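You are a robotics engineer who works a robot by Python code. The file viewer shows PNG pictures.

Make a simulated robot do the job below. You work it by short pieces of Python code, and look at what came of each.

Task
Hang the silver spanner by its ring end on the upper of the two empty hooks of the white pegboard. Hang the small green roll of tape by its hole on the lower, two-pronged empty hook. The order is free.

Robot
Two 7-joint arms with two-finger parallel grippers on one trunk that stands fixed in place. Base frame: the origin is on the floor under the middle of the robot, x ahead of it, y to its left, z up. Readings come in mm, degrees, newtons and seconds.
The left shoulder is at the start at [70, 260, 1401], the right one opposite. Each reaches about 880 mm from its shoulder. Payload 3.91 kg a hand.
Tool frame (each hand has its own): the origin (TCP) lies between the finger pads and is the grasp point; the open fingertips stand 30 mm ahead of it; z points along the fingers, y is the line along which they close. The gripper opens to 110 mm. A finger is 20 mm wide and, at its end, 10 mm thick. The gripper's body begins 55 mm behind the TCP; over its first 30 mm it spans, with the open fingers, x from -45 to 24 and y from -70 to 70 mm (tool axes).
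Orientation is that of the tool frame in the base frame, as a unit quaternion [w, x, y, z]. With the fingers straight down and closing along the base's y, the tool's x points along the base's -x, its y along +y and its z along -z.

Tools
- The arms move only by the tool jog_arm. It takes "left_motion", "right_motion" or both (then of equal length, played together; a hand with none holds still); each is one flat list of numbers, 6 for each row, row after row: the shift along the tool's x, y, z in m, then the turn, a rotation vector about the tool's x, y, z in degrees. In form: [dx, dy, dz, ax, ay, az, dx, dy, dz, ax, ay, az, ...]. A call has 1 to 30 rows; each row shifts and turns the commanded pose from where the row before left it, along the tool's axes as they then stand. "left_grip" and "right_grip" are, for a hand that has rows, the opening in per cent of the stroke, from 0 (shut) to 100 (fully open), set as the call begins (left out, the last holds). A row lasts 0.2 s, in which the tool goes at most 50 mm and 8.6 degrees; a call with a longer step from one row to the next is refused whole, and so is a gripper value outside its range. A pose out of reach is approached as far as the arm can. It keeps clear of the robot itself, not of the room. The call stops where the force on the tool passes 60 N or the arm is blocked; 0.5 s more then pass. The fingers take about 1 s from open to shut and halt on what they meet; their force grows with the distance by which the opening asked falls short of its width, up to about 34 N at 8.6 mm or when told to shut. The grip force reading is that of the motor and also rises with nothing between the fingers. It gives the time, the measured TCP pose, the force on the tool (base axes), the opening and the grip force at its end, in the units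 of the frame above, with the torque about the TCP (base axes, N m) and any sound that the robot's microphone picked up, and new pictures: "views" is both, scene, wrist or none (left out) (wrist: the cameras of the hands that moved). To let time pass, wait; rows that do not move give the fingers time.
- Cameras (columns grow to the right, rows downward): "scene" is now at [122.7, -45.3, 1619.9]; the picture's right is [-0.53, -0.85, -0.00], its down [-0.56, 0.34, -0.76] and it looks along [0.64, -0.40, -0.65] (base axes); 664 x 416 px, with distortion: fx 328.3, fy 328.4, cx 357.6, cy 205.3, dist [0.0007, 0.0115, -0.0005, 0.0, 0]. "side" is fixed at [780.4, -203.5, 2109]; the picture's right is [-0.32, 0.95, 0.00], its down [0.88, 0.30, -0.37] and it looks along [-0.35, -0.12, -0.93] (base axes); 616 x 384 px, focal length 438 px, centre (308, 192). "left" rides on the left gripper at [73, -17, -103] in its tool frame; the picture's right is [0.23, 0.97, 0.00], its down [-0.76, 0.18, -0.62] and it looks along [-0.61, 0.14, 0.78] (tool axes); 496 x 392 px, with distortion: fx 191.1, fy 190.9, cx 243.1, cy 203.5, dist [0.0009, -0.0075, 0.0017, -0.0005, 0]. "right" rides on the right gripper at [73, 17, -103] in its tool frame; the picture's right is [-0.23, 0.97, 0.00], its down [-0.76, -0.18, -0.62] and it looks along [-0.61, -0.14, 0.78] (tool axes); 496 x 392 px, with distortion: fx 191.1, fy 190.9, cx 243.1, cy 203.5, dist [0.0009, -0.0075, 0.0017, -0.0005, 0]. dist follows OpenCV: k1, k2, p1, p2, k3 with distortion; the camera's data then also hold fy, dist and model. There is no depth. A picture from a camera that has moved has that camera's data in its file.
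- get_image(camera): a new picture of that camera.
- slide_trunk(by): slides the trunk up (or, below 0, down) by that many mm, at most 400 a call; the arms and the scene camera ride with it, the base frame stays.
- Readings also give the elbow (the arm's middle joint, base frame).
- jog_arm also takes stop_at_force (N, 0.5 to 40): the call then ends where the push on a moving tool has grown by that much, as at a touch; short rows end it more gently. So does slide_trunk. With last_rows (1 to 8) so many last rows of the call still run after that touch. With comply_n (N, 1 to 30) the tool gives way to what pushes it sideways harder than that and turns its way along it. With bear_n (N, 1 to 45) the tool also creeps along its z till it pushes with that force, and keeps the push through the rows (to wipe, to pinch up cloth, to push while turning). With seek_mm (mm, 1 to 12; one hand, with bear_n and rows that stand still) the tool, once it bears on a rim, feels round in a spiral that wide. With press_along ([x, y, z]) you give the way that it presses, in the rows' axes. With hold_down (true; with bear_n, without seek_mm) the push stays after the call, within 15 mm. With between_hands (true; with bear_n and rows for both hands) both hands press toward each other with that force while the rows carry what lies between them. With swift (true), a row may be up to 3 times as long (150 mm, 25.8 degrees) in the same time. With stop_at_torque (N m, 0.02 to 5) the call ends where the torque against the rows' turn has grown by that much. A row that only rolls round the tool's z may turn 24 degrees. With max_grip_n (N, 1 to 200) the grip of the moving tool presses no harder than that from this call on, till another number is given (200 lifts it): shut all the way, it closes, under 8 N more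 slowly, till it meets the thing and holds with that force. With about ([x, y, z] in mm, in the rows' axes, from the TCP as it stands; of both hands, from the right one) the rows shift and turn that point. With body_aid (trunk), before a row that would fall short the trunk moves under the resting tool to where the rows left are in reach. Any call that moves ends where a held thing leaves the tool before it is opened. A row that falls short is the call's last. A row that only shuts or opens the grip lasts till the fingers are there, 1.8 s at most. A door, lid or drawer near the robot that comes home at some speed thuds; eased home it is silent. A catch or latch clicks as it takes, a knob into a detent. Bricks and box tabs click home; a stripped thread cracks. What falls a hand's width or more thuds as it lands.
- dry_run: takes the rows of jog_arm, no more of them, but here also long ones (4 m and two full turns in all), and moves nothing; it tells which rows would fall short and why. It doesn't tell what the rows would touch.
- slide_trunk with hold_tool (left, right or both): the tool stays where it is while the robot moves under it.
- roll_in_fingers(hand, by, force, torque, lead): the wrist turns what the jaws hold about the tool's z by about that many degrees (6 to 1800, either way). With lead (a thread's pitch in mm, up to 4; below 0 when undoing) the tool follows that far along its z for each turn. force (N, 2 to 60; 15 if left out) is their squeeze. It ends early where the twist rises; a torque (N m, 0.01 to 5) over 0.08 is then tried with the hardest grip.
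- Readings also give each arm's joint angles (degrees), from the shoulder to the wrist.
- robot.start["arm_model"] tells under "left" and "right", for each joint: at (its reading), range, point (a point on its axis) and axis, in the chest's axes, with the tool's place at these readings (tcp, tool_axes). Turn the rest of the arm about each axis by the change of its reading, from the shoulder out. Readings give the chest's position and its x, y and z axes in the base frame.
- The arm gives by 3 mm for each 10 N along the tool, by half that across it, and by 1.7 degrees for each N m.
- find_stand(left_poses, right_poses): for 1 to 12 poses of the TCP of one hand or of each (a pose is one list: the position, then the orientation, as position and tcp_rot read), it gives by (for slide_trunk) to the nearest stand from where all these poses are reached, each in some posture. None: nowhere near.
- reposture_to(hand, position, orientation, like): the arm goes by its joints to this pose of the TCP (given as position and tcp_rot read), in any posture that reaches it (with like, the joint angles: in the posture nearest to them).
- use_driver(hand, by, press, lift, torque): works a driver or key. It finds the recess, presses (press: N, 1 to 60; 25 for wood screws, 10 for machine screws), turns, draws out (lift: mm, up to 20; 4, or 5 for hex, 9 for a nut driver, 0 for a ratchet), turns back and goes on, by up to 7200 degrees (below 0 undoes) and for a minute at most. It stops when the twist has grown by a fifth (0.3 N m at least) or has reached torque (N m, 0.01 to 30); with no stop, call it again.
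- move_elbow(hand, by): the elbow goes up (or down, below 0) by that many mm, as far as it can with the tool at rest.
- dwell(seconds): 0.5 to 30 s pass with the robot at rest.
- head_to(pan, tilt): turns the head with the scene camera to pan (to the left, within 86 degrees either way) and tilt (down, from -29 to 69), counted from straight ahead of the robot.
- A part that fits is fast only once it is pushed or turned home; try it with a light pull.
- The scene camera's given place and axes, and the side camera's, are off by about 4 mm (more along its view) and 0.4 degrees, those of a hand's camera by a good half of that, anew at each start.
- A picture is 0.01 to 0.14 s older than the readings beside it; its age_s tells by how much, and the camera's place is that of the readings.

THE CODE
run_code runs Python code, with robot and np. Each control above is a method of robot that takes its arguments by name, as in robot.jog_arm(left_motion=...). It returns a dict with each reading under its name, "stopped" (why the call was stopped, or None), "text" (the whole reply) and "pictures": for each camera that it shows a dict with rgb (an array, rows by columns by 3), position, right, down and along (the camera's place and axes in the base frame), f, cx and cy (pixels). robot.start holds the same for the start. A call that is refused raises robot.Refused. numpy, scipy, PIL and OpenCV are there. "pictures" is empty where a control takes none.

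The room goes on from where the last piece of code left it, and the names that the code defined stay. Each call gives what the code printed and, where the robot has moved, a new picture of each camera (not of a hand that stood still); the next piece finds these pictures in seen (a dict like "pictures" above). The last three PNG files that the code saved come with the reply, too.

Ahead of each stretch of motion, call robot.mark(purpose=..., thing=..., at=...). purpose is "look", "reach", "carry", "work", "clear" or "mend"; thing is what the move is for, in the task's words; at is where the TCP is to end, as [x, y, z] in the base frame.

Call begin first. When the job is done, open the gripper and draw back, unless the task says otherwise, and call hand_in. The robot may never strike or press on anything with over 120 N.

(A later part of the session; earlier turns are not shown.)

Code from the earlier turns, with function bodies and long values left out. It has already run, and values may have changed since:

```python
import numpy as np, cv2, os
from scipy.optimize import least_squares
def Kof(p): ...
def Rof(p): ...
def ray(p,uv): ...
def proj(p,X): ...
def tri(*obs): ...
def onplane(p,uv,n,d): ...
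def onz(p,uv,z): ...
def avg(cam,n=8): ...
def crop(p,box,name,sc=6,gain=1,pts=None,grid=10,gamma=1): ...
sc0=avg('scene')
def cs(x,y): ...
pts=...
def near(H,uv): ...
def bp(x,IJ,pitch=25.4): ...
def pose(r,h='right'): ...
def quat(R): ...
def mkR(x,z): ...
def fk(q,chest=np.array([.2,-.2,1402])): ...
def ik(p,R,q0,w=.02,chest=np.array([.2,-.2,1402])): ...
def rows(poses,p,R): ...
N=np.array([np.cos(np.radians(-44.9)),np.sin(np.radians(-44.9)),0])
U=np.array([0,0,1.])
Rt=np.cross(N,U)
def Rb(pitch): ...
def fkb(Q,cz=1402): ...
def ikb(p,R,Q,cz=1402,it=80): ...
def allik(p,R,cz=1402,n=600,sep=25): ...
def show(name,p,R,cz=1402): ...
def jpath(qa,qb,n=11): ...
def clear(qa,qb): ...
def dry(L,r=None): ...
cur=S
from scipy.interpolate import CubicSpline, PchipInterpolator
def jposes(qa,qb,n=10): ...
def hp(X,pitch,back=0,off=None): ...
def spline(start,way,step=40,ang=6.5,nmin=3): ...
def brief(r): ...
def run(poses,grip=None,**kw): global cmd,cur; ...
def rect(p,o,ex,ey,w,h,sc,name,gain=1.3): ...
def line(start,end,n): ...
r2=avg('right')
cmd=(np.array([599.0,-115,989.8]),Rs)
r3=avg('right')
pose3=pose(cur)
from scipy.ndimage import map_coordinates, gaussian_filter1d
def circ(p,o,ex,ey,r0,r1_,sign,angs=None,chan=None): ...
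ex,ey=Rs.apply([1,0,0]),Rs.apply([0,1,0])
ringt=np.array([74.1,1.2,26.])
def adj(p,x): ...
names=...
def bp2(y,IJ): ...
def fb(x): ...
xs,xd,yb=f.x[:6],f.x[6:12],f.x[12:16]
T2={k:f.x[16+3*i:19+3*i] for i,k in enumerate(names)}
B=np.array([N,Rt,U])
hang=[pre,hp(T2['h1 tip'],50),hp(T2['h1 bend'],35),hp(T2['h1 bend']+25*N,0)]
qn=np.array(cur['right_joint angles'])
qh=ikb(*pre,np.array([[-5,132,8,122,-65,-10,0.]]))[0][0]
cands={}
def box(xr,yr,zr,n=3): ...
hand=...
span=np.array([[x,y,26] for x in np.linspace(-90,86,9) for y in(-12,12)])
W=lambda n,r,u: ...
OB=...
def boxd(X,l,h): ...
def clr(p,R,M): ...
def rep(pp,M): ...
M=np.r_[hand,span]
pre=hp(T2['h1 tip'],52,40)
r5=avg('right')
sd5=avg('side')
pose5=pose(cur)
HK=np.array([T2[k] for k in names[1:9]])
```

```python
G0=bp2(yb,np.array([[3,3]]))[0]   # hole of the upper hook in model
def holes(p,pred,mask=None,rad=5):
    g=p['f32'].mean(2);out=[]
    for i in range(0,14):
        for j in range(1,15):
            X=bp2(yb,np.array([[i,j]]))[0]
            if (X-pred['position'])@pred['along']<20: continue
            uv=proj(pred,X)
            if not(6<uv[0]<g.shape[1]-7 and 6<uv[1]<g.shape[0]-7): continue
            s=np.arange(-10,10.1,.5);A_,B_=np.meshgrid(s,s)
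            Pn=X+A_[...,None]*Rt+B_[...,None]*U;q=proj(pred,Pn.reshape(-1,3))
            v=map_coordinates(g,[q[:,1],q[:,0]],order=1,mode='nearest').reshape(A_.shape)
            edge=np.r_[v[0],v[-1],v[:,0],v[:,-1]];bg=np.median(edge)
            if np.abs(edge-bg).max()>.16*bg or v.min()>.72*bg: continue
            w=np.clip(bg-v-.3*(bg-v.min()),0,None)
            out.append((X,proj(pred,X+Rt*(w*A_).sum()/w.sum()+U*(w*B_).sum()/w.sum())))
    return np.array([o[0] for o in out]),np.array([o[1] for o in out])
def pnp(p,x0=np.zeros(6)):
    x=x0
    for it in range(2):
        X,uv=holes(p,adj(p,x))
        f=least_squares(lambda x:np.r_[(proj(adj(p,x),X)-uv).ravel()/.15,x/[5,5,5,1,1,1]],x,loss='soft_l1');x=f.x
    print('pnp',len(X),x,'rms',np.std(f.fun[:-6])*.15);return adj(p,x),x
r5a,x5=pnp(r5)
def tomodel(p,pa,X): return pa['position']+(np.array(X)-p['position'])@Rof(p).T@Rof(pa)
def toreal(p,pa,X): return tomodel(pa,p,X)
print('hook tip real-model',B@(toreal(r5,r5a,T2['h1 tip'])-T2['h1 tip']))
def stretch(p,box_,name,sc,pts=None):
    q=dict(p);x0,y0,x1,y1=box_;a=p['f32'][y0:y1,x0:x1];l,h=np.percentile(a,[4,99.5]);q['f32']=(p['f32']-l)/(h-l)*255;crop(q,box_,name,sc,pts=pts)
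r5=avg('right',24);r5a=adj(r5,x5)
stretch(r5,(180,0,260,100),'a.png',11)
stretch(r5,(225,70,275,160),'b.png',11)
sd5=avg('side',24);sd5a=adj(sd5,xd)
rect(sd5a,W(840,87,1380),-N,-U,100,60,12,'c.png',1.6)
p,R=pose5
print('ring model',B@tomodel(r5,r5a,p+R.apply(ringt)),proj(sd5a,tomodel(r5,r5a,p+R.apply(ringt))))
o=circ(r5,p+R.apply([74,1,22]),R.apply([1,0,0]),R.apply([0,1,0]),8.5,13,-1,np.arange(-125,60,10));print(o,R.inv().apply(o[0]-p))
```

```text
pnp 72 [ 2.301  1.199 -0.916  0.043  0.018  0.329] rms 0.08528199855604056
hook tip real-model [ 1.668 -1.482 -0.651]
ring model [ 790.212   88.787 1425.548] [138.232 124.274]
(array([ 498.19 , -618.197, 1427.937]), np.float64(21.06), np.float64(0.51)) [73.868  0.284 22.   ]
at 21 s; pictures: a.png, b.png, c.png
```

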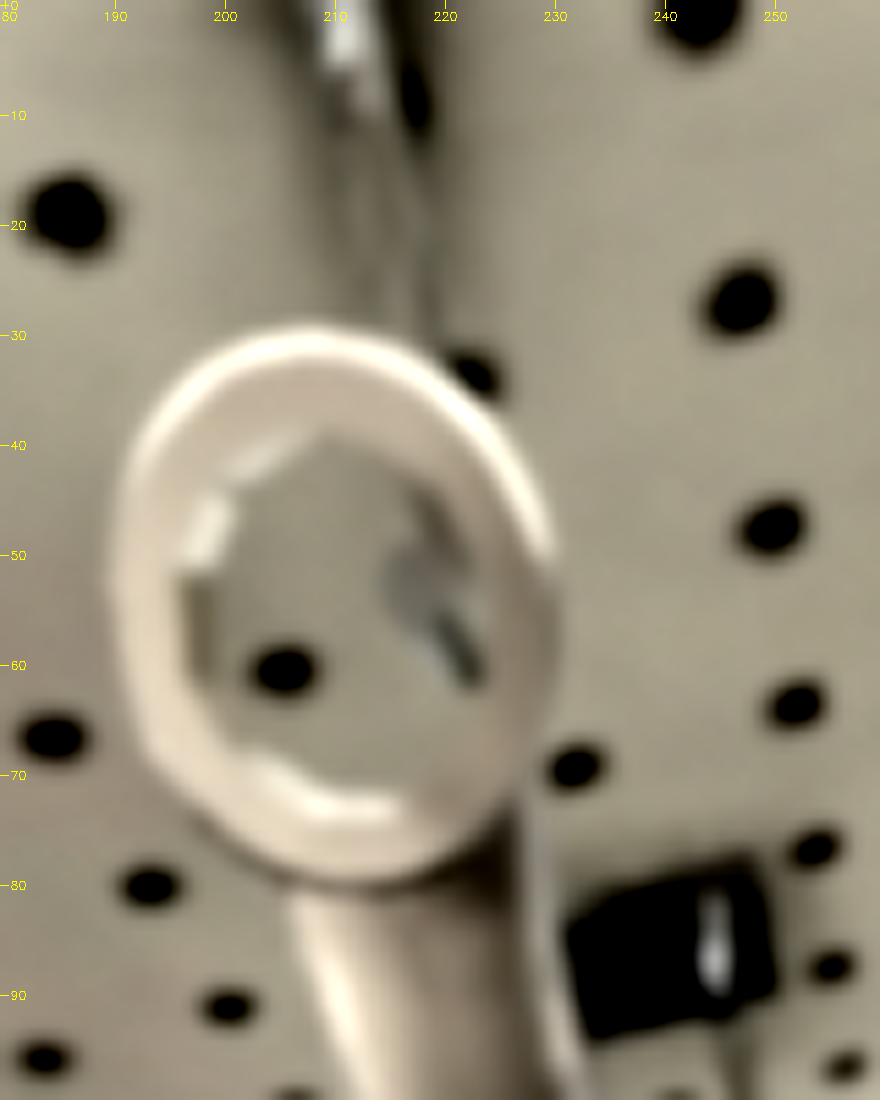

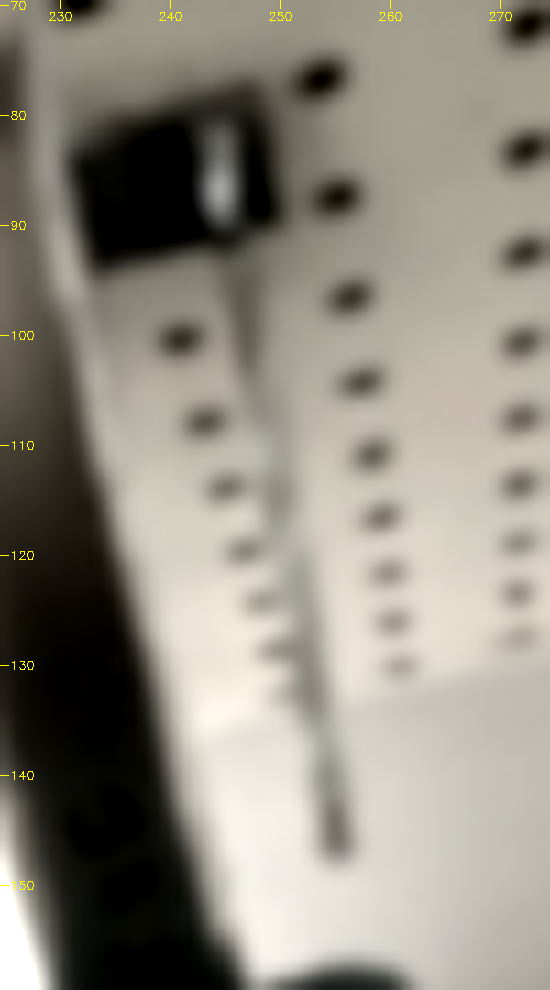

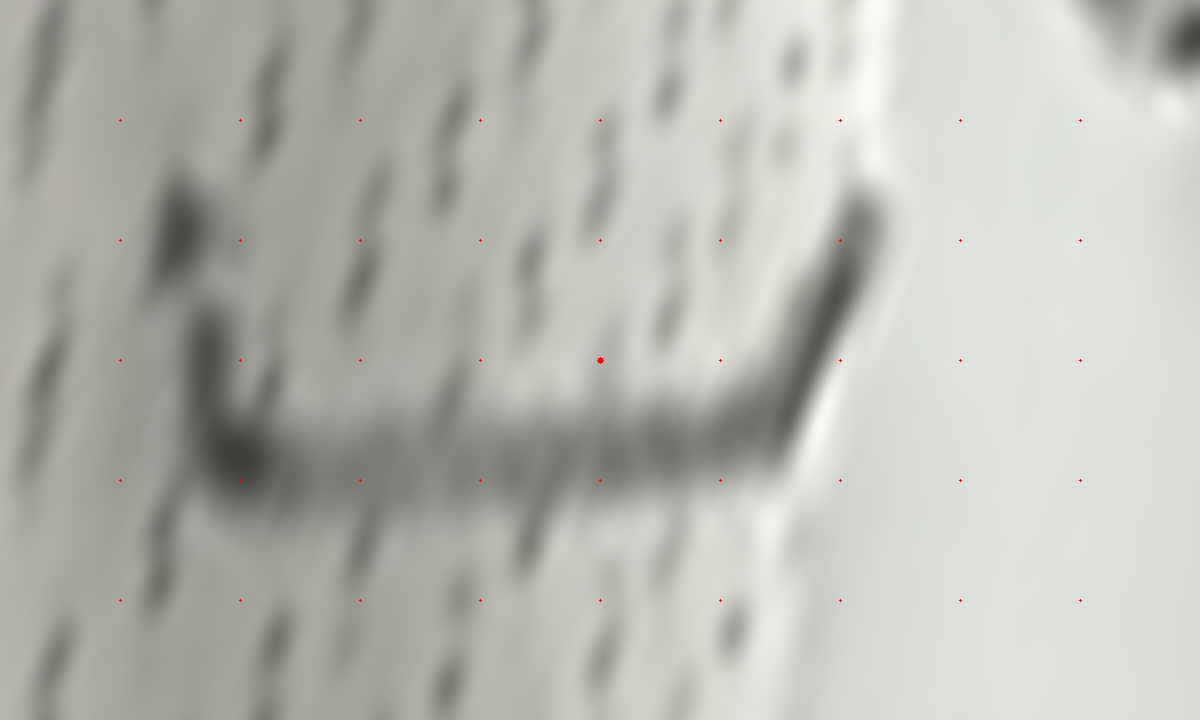

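```python
sc0a=adj(sc0,xs)
for k,uv in [('h1 tip',(217.3,53.2)),('h1 bend',(220.5,59.5)),('h2b tip',(255.2,146)),('h2b bend',(254.8,144))]:
    X,e=tri((r5a,uv),(sc0a,pts[k][0]));X2,e2=tri((r5a,uv),(sc0a,pts[k][0]),(sd5a,pts[k][1]));print(k,B@X,e,B@X2,e2)
for uv,z in [((246.2,98),1245),((249.5,115),1247),((253,133),1249),((255,144),1251)]: print(B@onz(r5a,uv,z))
# prong profile in side camera
g=sd5['f32'].mean(2)
rr=np.arange(60,115,1.)
prof=[]
for r_ in rr:
    q=proj(sd5a,[W(n,r_,1251-(n-790)*.085) for n in np.arange(797,830,1.)]);prof.append(map_coordinates(g,[q[:,1],q[:,0]],order=3).mean())
print(np.c_[rr,prof].round(0).T)
# handle widths
g=r2['f32'].mean(2)
for d in range(70,138,4):
    yy=np.arange(-16,14,.05);o=np.array([604.3,-186.7,965.5])-ex*d
    q=proj(r2,o+yy[:,None]*ey);v=gaussian_filter1d((map_coordinates(g,[q[:,1],q[:,0]],order=3)/255)**2.2,4,order=1)
    a,b=yy[np.argmax(v)],yy[np.argmin(v)];print(d,round(b-a,1),round((a+b)/2,1),end=' | ')
sc5=avg('scene',24)
stretch(sc5,(475,95,535,150),'a.png',16)
rect(adj(sc5,xs),W(787,87,1260),Rt,-U,60,60,14,'b.png',1.8)
```

```text
h1 tip [ 816.94    86.726 1392.81 ] [[-0.2, -0.0], [0.0, 0.0]] [ 817.327   86.896 1392.773] [[-0.0, -0.6], [0.1, -0.0], [0.2, 0.1]]
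h1 bend [ 825.915   86.18  1374.4  ] [[0.3, 0.1], [-0.1, -0.1]] [ 825.566   86.319 1374.773] [[0.5, 0.2], [0.0, -0.2], [0.1, 0.2]]
h2b tip [ 782.407   97.323 1268.232] [[-0.4, -0.0], [0.2, 0.1]] [ 783.082   97.195 1267.489] [[-0.5, -0.3], [0.0, 0.2], [0.0, -0.3]]
h2b bend [ 790.044   96.985 1251.201] [[-0.2, 0.0], [0.1, 0.0]] [ 790.605   97.138 1250.944] [[-0.1, -0.4], [0.1, 0.0], [0.2, 0.0]]
[ 860.275   96.551 1245.   ]
[ 833.994   96.96  1247.   ]
[ 806.651   97.401 1249.   ]
[ 789.963   97.498 1251.   ]
[[ 60.  61.  62.  63.  64.  65.  66.  67.  68.  69.  70.  71.  72.  73.  74.  75.  76.  77.  78.  79.  80.  81.  82.  83.  84.  85.  86.  87.  88.
   89.  90.  91.  92.  93.  94.  95.  96.  97.  98.  99. 100. 101. 102. 103. 104. 105. 106. 107. 108. 109. 110. 111. 112. 113. 114.]
 [128. 128. 128. 128. 128. 128. 128. 128. 129. 131. 132. 128. 114.  95.  81.  77.  87. 105. 122. 133. 136. 135. 133. 133. 132. 132. 132. 132. 132.
  132. 134. 136. 136. 131. 117.  98.  83.  80.  90. 109. 126. 137. 139. 138. 137. 136. 136. 135. 135. 136. 136. 136. 136. 136. 136.]]
70 11.8 -0.2 | 74 12.0 -0.3 | 78 13.0 -0.8 | 82 13.1 -0.8 | 86 13.3 -0.9 | 90 13.1 -0.7 | 94 13.0 -0.7 | 98 13.0 -0.6 | 102 13.0 -0.5 | 106 13.5 -0.7 | 110 13.6 -0.6 | 114 13.9 -0.7 | 118 14.1 -0.6 | 122 14.6 -0.5 | 126 15.9 -0.7 | 130 18.0 -1.1 | 134 18.7 -1.2 |
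at 21 s; pictures: a.png, b.png
```

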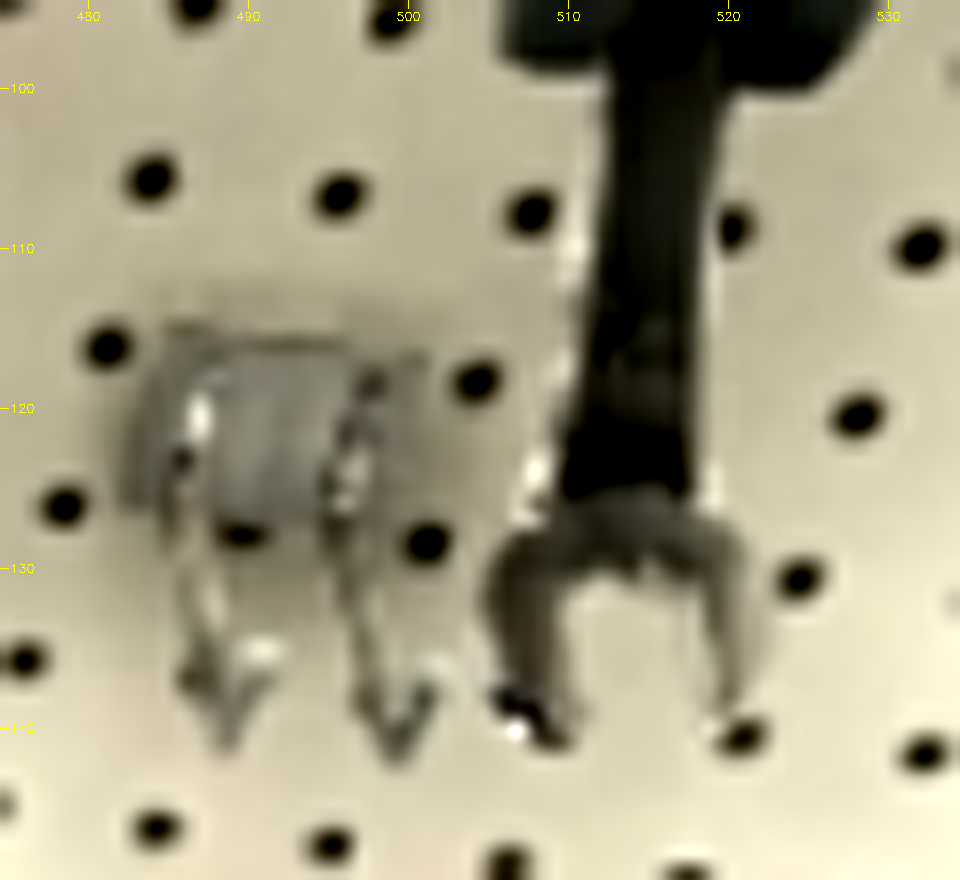

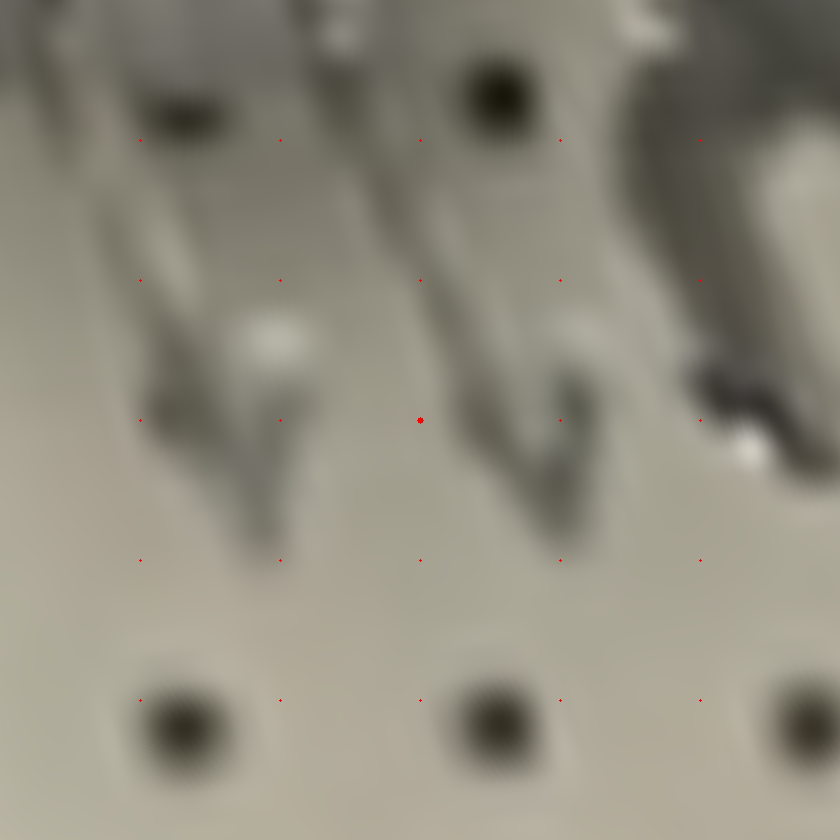

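```python
p,R=pose3;g=r3['f32'].mean(2)
for x in range(14,64,6):
    yy=np.arange(-14,14,.05);q=proj(r3,p+R.apply(np.c_[0*yy+x,yy,0*yy+24.5]));v=gaussian_filter1d(map_coordinates(g,[q[:,1],q[:,0]],order=3),4,order=1)
    a,b=yy[np.argmax(v)],yy[np.argmin(v)];print(x,round(b-a,1),round((a+b)/2,1),end=' | ')
p,R=pose5;zt=R.apply([0,0,1]);d0=zt@tomodel(r5,r5a,p+R.apply([-50,0,26]))
print('\nscene handle',B@onplane(adj(sc5,xs),(513.9,124),zt,d0),B@onplane(adj(sc5,xs),(515.2,110),zt,d0),'pred',B@tomodel(r5,r5a,p+R.apply([-55,0,26])))
print('side 13',B@onplane(sd5a,(197.2,125.6),zt,d0-2),'ring',B@onplane(sd5a,(137.8,126.2),zt,d0))
off=toreal(r5,r5a,T2['h1 tip'])-T2['h1 tip']
ringt=np.array([74.0,1.0,26.])
def ringpose(n,u,pitch,r_=86.8):
    err=pose(cur)[0]+pose(cur)[1].apply(ringt)-cmd[0]-cmd[1].apply(ringt)
    return hp(W(n,r_,u)+off-err,pitch)
r=run(spline(cmd,[ringpose(813.2,1401.5,55)],step=12))
def look():
    global off
    a=avg('right',16);aa,x=pnp(a,x5);p,R=pose(cur);X=p+R.apply(ringt);Xm=tomodel(a,aa,X);off=X-Xm
    print('ring model',B@Xm,'handle',B@tomodel(a,aa,p+R.apply([-51,0,26])),'off',B@off);return a,aa
r6,r6a=look();sd6=avg('side')
stretch(r6,(180,10,250,100),'a.png',10,pts=proj(r6a,[W(817.2,86.8,1392.8),W(825.6,86.8,1374.5)]))
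crop(sd6,(95,110,215,200),'b.png',9,1.5)
```

```text
14 2.1 -5.1 | 20 2.2 -4.9 | 26 2.2 -4.7 | 32 2.2 -4.6 | 38 2.1 -4.4 | 44 2.0 -4.3 | 50 13.1 1.3 | 56 13.3 1.3 | 62 14.4 1.4 | 
scene handle [ 685.038   87.631 1343.828] [ 705.602   87.393 1359.801] pred [ 688.261   87.872 1346.33 ]
side 13 [ 696.107   85.392 1354.962] ring [ 792.008   84.393 1426.92 ]
t 22.6 stop None p [ 466.  -582.3 1379.5] F [0.5, -0.8, -0.6] M [-0.02, 0.02, -0.02] w 12.7 gf 34.1 
  q [-8.5, 131.1, 8.7, 113.4, -64.3, 0.8, -6.8] chest [0.4, 0.4, 1400.9] []
  err [ 0.942 -0.097  0.425] [-0.175 -0.072 -0.021]
pnp 71 [ 1.656  0.853  0.105  0.083 -0.053  0.265] rms 0.08364572996323265
ring model [ 815.258   85.644 1400.533] handle [ 713.008   85.22  1328.608] off [ 1.323 -1.114  0.345]
at 23 s; pictures: scene, right, side, a.png, b.png
```

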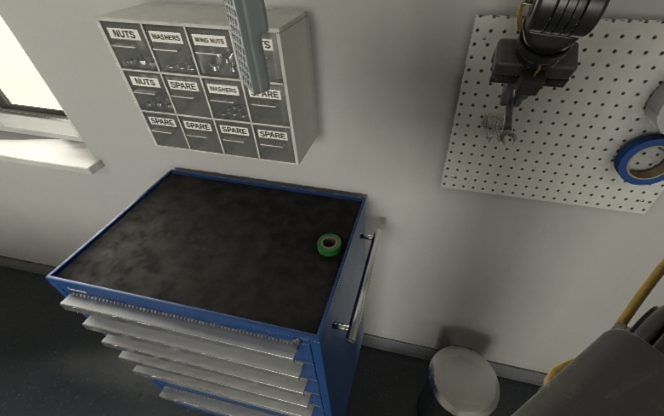

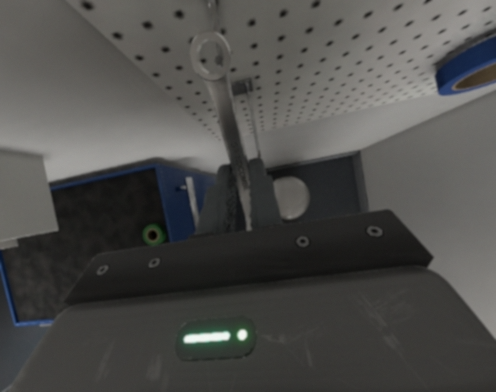

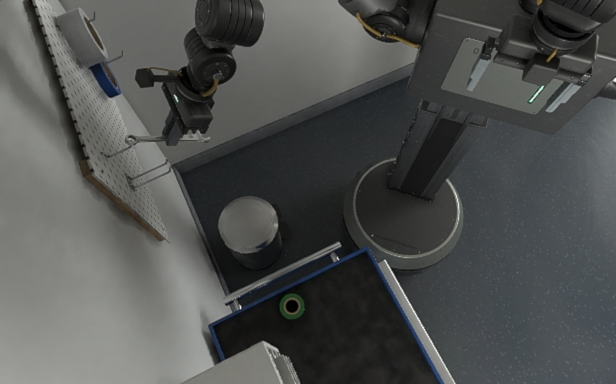

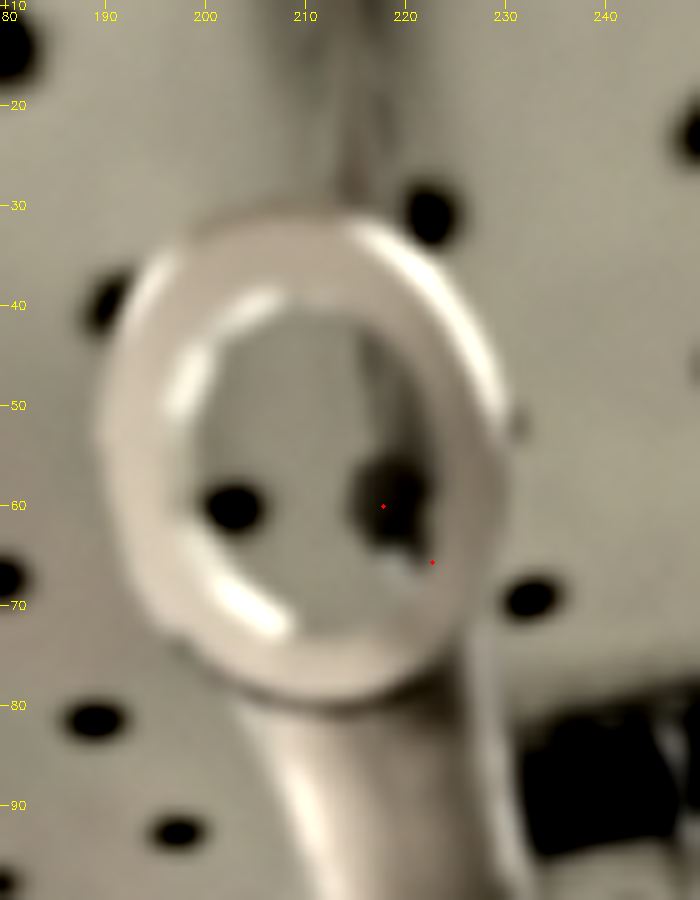

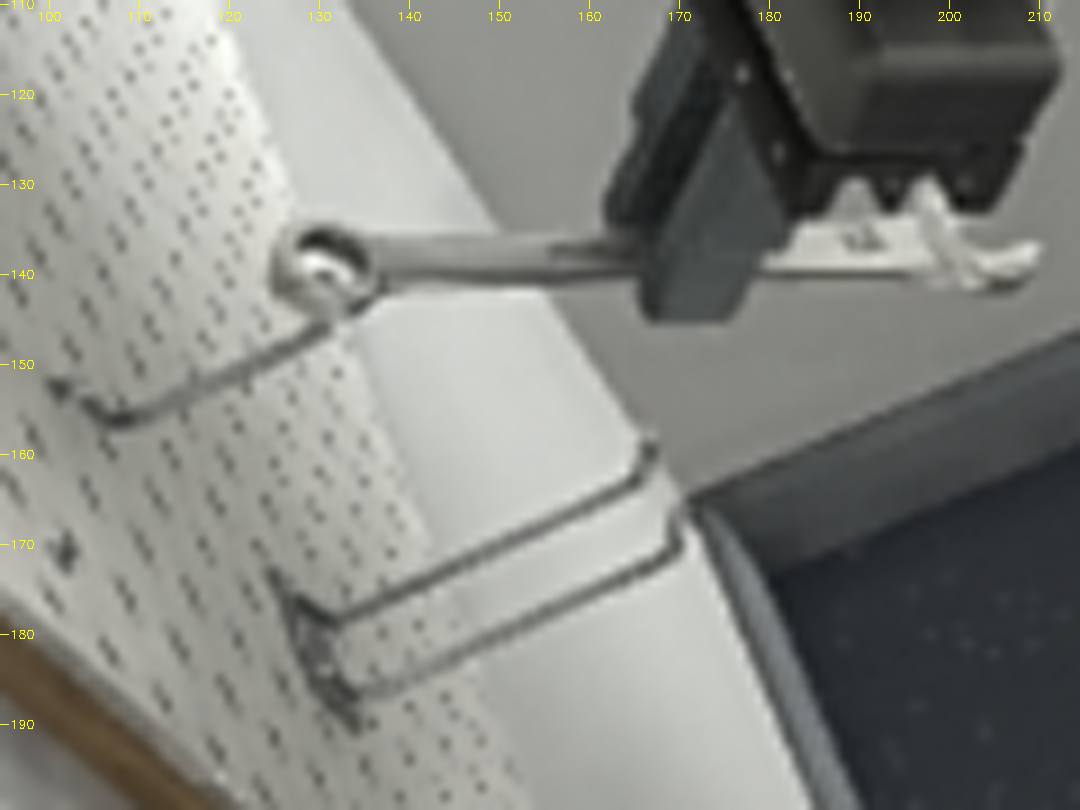

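```python
def rpath(keys,n):
    K=np.array(keys,float);s=np.r_[0,np.cumsum(np.hypot(np.linalg.norm(np.diff(K[:,:2],axis=0),axis=1),np.diff(K[:,2])*1.0))]
    f=PchipInterpolator(s,K);return [ringpose(*f(t)) for t in np.linspace(0,s[-1],n+1)[1:]]
pp=rpath([(815.2,1400.5,55,85.7),(817.2,1392.8,55,86.9),(821.4,1383.7,50,86.9),(826.3,1376,40,86.9),(831,1373.3,33,86.9)],12)
r=run(pp,stop_at_force=2.5)
r7,r7a=look();sd7=avg('side');sc7=avg('scene',16)
stretch(r7,(180,10,290,240),'a.png',5,pts=proj(r7a,[W(817.2,86.8,1392.8),W(825.6,86.8,1374.5),W(783,75.8,1267.5),W(783,97.8,1267.5)]))
crop(sd7,(95,110,215,200),'b.png',9,1.5)
stretch(sc7,(470,95,530,160),'c.png',14)
```

```text
t 25.5 stop stopped in row 11 (right hand): the force on the tool changed by as much as was asked; the commanded pose now lies on the row's line, as far along as the tool got p [ 477.2 -594.7 1335.1] F [-0.2, -0.5, 0.6] M [0.01, -0.01, -0.02] w 12.7 gf 34.1 
  q [-13.6, 127.4, 5.9, 121.7, -60.8, -24.4, -0.1] chest [0.2, 0.5, 1400.9] []
  err [-7.629  8.979 10.013] [ 5.369  5.474 -0.314]
pnp 89 [ 2.179  1.124 -0.184  0.062 -0.028  0.299] rms 0.10885684283198423
ring model [ 824.168   87.264 1373.829] handle [ 742.673   86.502 1279.039] off [ 1.572 -1.545  0.459]
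at 25 s; pictures: scene, right, side, a.png, b.png, c.png
```

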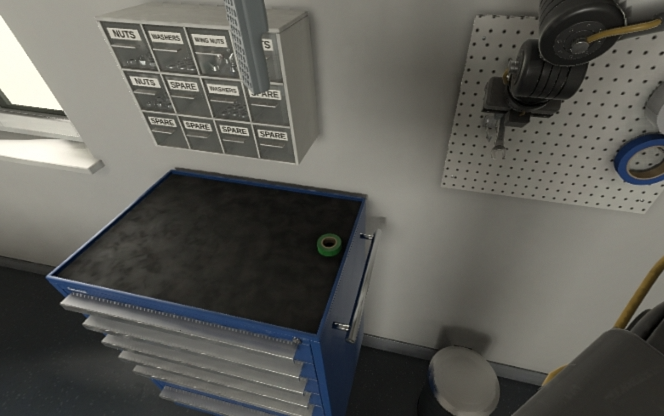

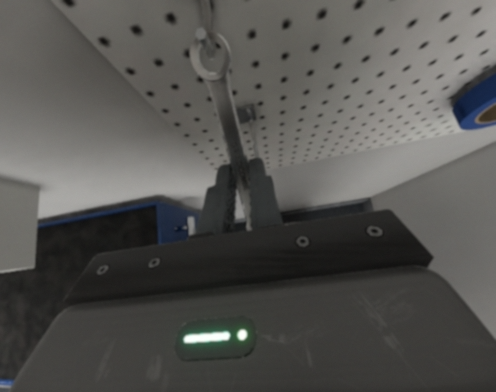

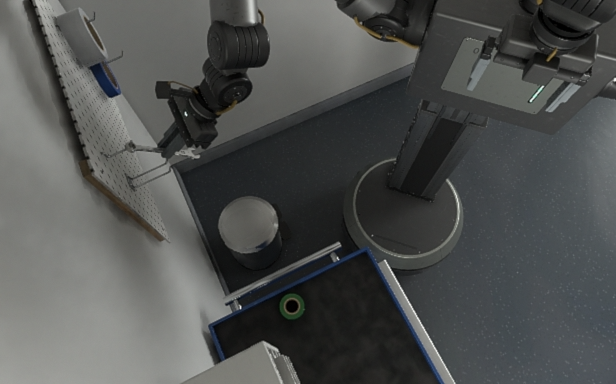

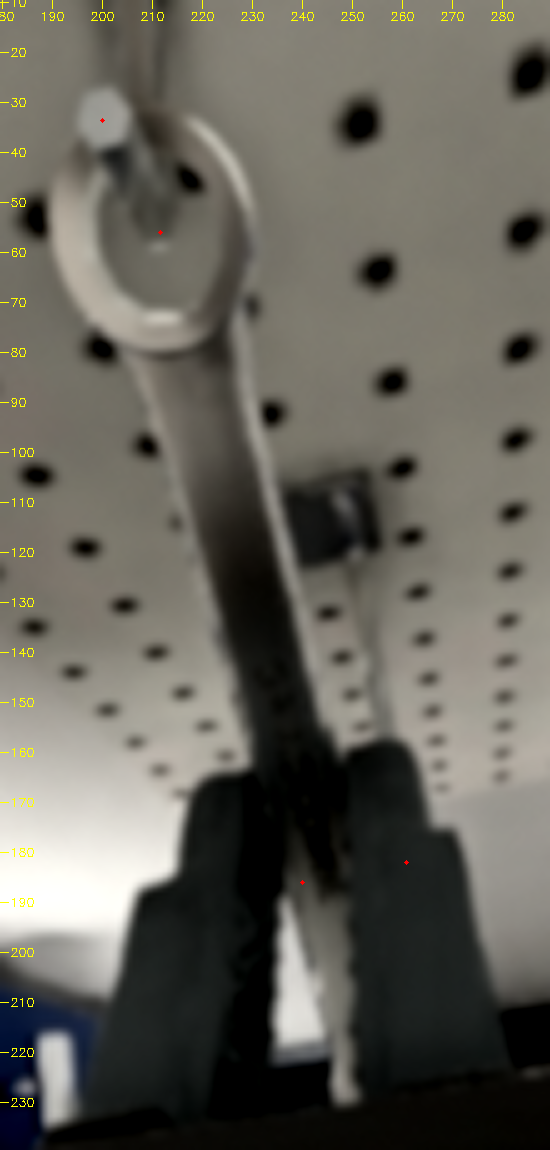

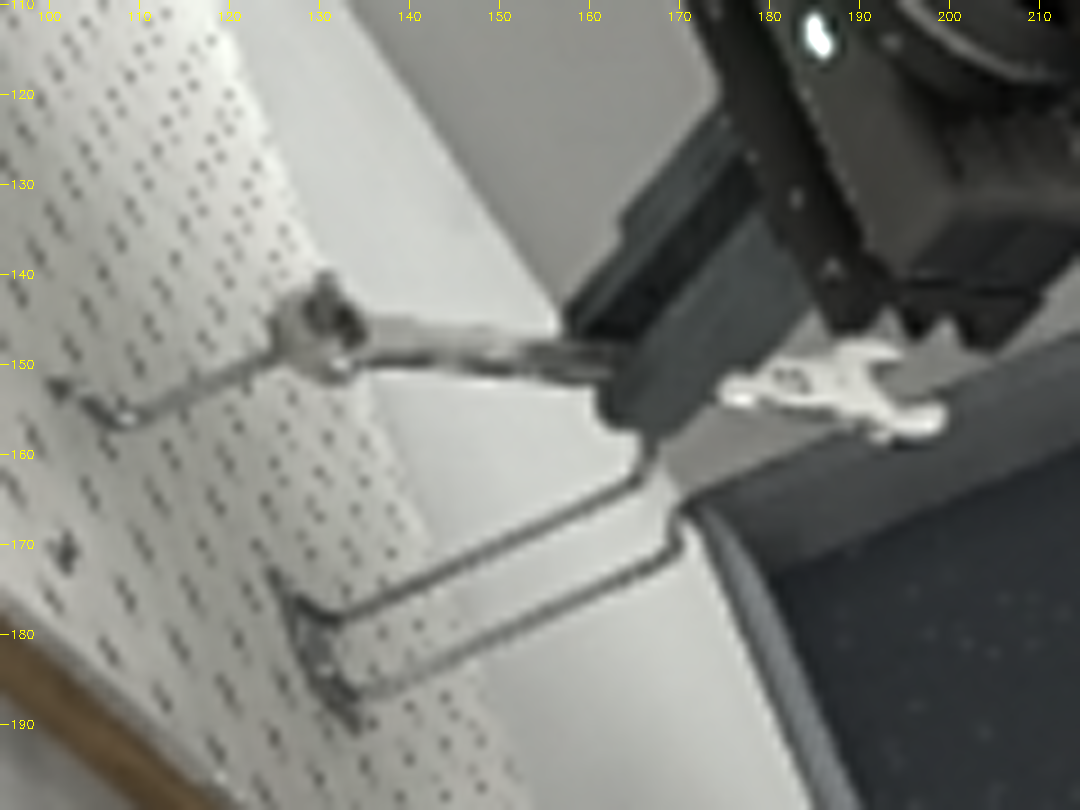

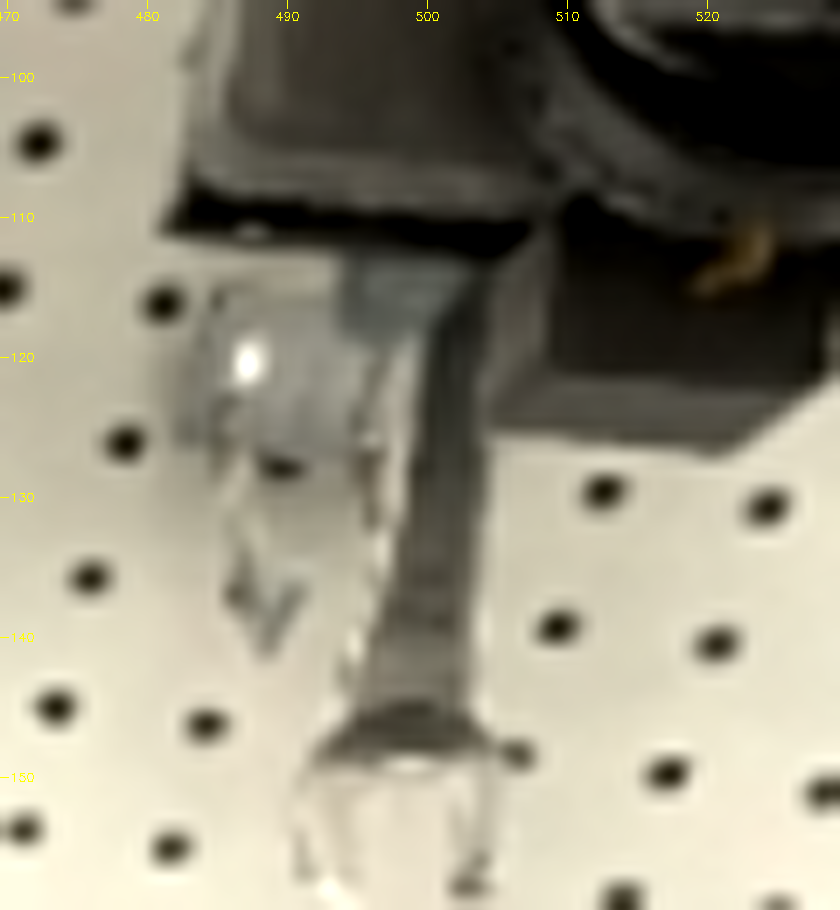

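```python
pp=rpath([(824.2,1373.8,40.7,87.2),(826.8,1375.8,39,87.1),(831.5,1374.8,31,87.0)],6)
r=run(pp,stop_at_force=3)
r8,r8a=look();sd8=avg('side');sc8=avg('scene',16)
p,R=pose(cur);SP=np.array([tomodel(r8,r8a,p+R.apply([x,y,26])) for x,y in [(74,1),(-20,0),(-35,0),(-48,0),(-60,0)]])
stretch(r8,(180,0,290,240),'a.png',5,pts=proj(r8a,[W(817.2,86.8,1392.8),W(825.6,86.8,1374.5),W(783,75.8,1267.5),W(783,97.8,1267.5)]))
crop(sd8,(95,110,215,200),'b.png',9,1.5,pts=proj(sd5a,SP))
sc8a,_=pnp(sc8,xs)
stretch(sc8,(470,105,530,170),'c.png',14,pts=proj(sc8a,np.r_[SP,[W(783,75.8,1267.5),W(783,97.8,1267.5)]]))
```

```text
t 27.2 stop None p [ 487.1 -606.  1323.8] F [0.9, 0.4, -1.2] M [0.0, 0.04, 0.0] w 12.7 gf 34.8 
  q [-17.9, 125.9, 4.8, 123.6, -58.7, -39.8, 1.8] chest [0.4, 0.1, 1400.9] []
  err [-0.6   -0.77  -1.419] [ 0.096 -0.099  0.275]
pnp 90 [2.739 0.53  0.208 0.083 0.005 0.27 ] rms 0.08869083269058638
ring model [ 832.326   88.362 1372.832] handle [ 767.867   87.869 1265.726] off [ 0.865 -2.108  1.008]
pnp 103 [-0.782  3.37   8.292  0.477  0.112 -0.157] rms 0.05627556518953574
at 27 s; pictures: scene, right, side, a.png, b.png, c.png
```

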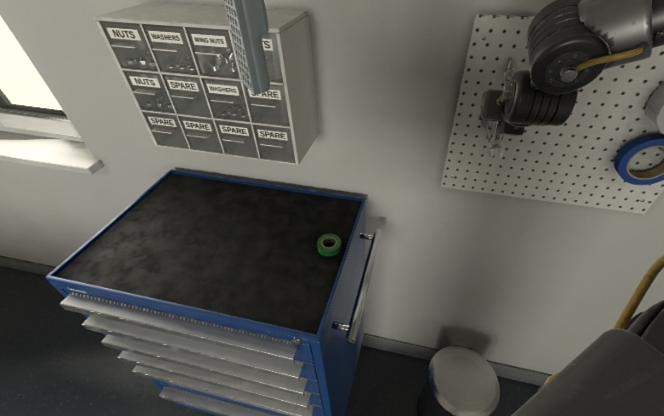

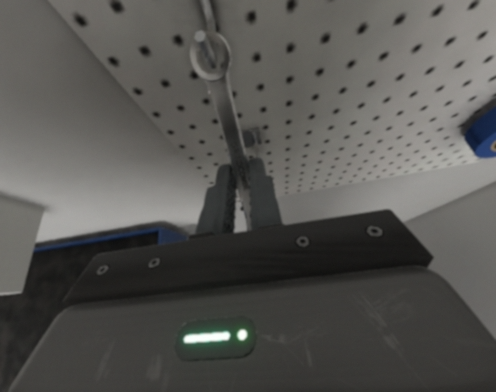

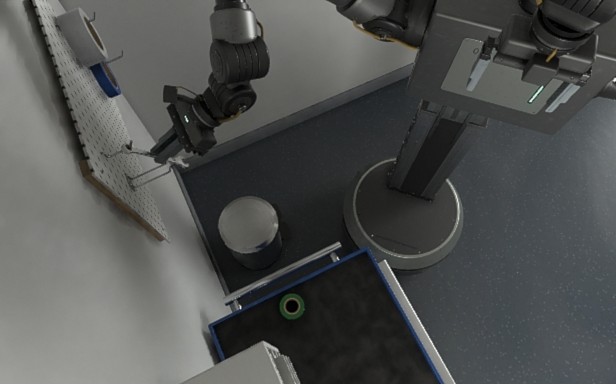

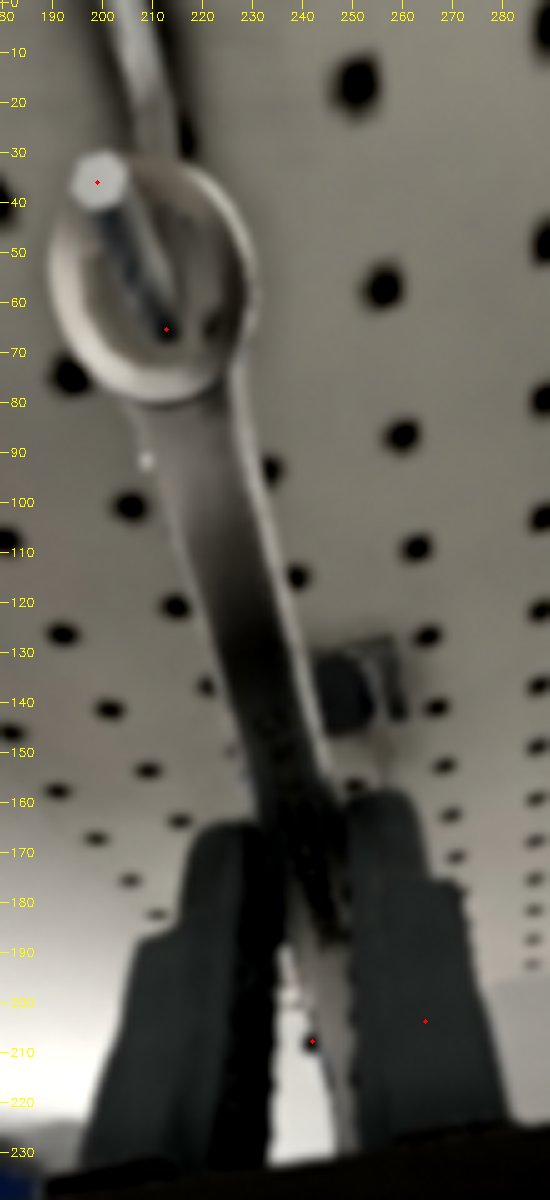

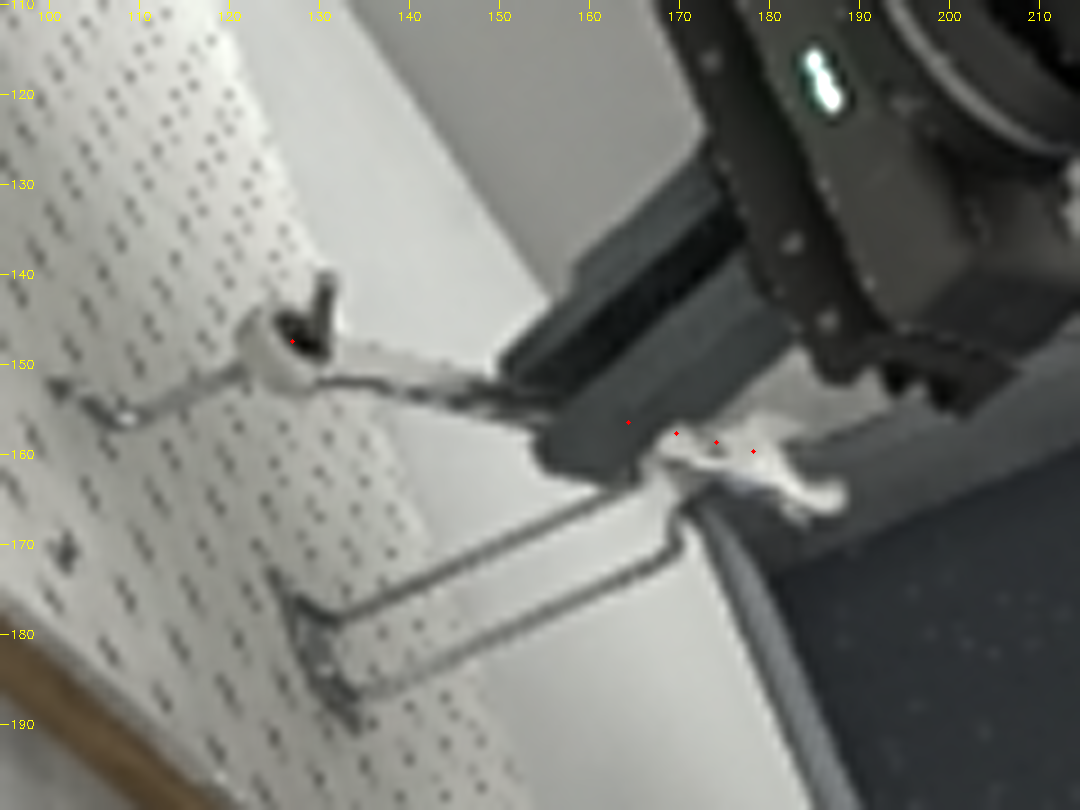

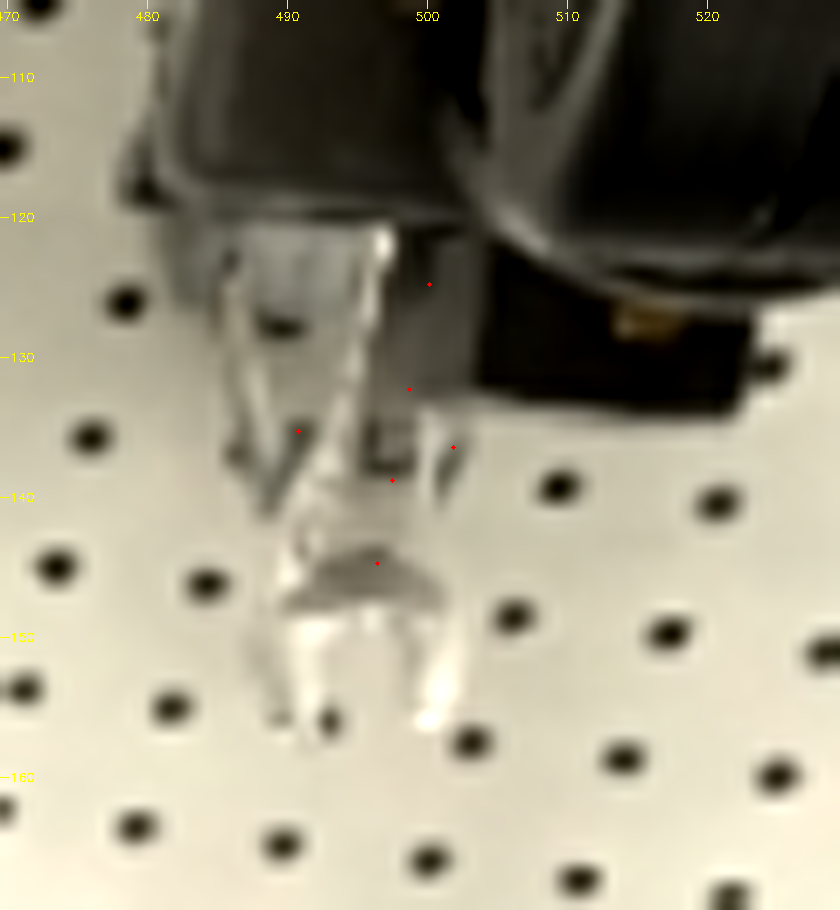

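```python
p,R=pose(cur);g=r8['f32'].mean(2)
for x in range(-28,-60,-6):
    yy=np.arange(-13,-2,.05);q=proj(r8,p+R.apply(np.c_[0*yy+x,yy,0*yy+25]));v=gaussian_filter1d(map_coordinates(g,[q[:,1],q[:,0]],order=3),4,order=1)
    print(x,round(yy[np.argmin(v)],1),end=' | ')
print()
pp=rpath([(832.3,1372.8,31,88.3),(832,1373.3,27,87.5),(831.5,1372.7,21,87.4),(832,1372.5,12,87.4)],12)
r=run(pp,stop_at_force=3.5)
def report():
    a,aa=look();sd=avg('side');sc=avg('scene',16)
    p,R=pose(cur);SP=np.array([tomodel(a,aa,p+R.apply([x,y,26])) for x,y in [(74,1),(-20,0),(-35,0),(-48,0),(-60,0)]])
    stretch(a,(180,0,290,240),'a.png',5,pts=proj(aa,[W(817.2,86.8,1392.8),W(825.6,86.8,1374.5),W(783,75.8,1267.5),W(783,97.8,1267.5)]))
    crop(sd,(95,110,215,200),'b.png',9,1.5,pts=proj(sd5a,SP))
    sca,_=pnp(sc,xs)
    stretch(sc,(470,105,530,170),'c.png',14,pts=proj(sca,np.r_[SP,[W(783,75.8,1267.5),W(783,97.8,1267.5)]]))
report()
```

```text
-28 -9.4 | -34 -11.1 | -40 -9.4 | -46 -9.7 | -52 -10.5 | -58 -11.4 | 
t 29.4 stop stopped in row 8 (right hand): the force on the tool changed by as much as was asked; the commanded pose now lies on the row's line, as far along as the tool got p [ 492.7 -611.5 1314.9] F [-2.1, -0.6, -0.7] M [0.01, 0.1, 0.0] w 12.7 gf 34.0 
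  q [-25.6, 126.6, 4.5, 125.1, -58.6, -56.3, 7.9] chest [-0.2, -1.0, 1400.5] []
  err [-9.319  6.64   6.95 ] [5.781 6.138 0.084]
pnp 100 [ 2.213  2.763 -0.536  0.015  0.016  0.297] rms 0.08697473201389407
ring model [ 827.968   87.336 1373.813] handle [ 784.41    87.369 1256.669] off [ 2.866 -1.301  1.361]
pnp 83 [-0.636  3.269  8.36   0.477  0.101 -0.165] rms 0.04202167879039451
at 29 s; pictures: scene, right, side, a.png, b.png, c.png
```

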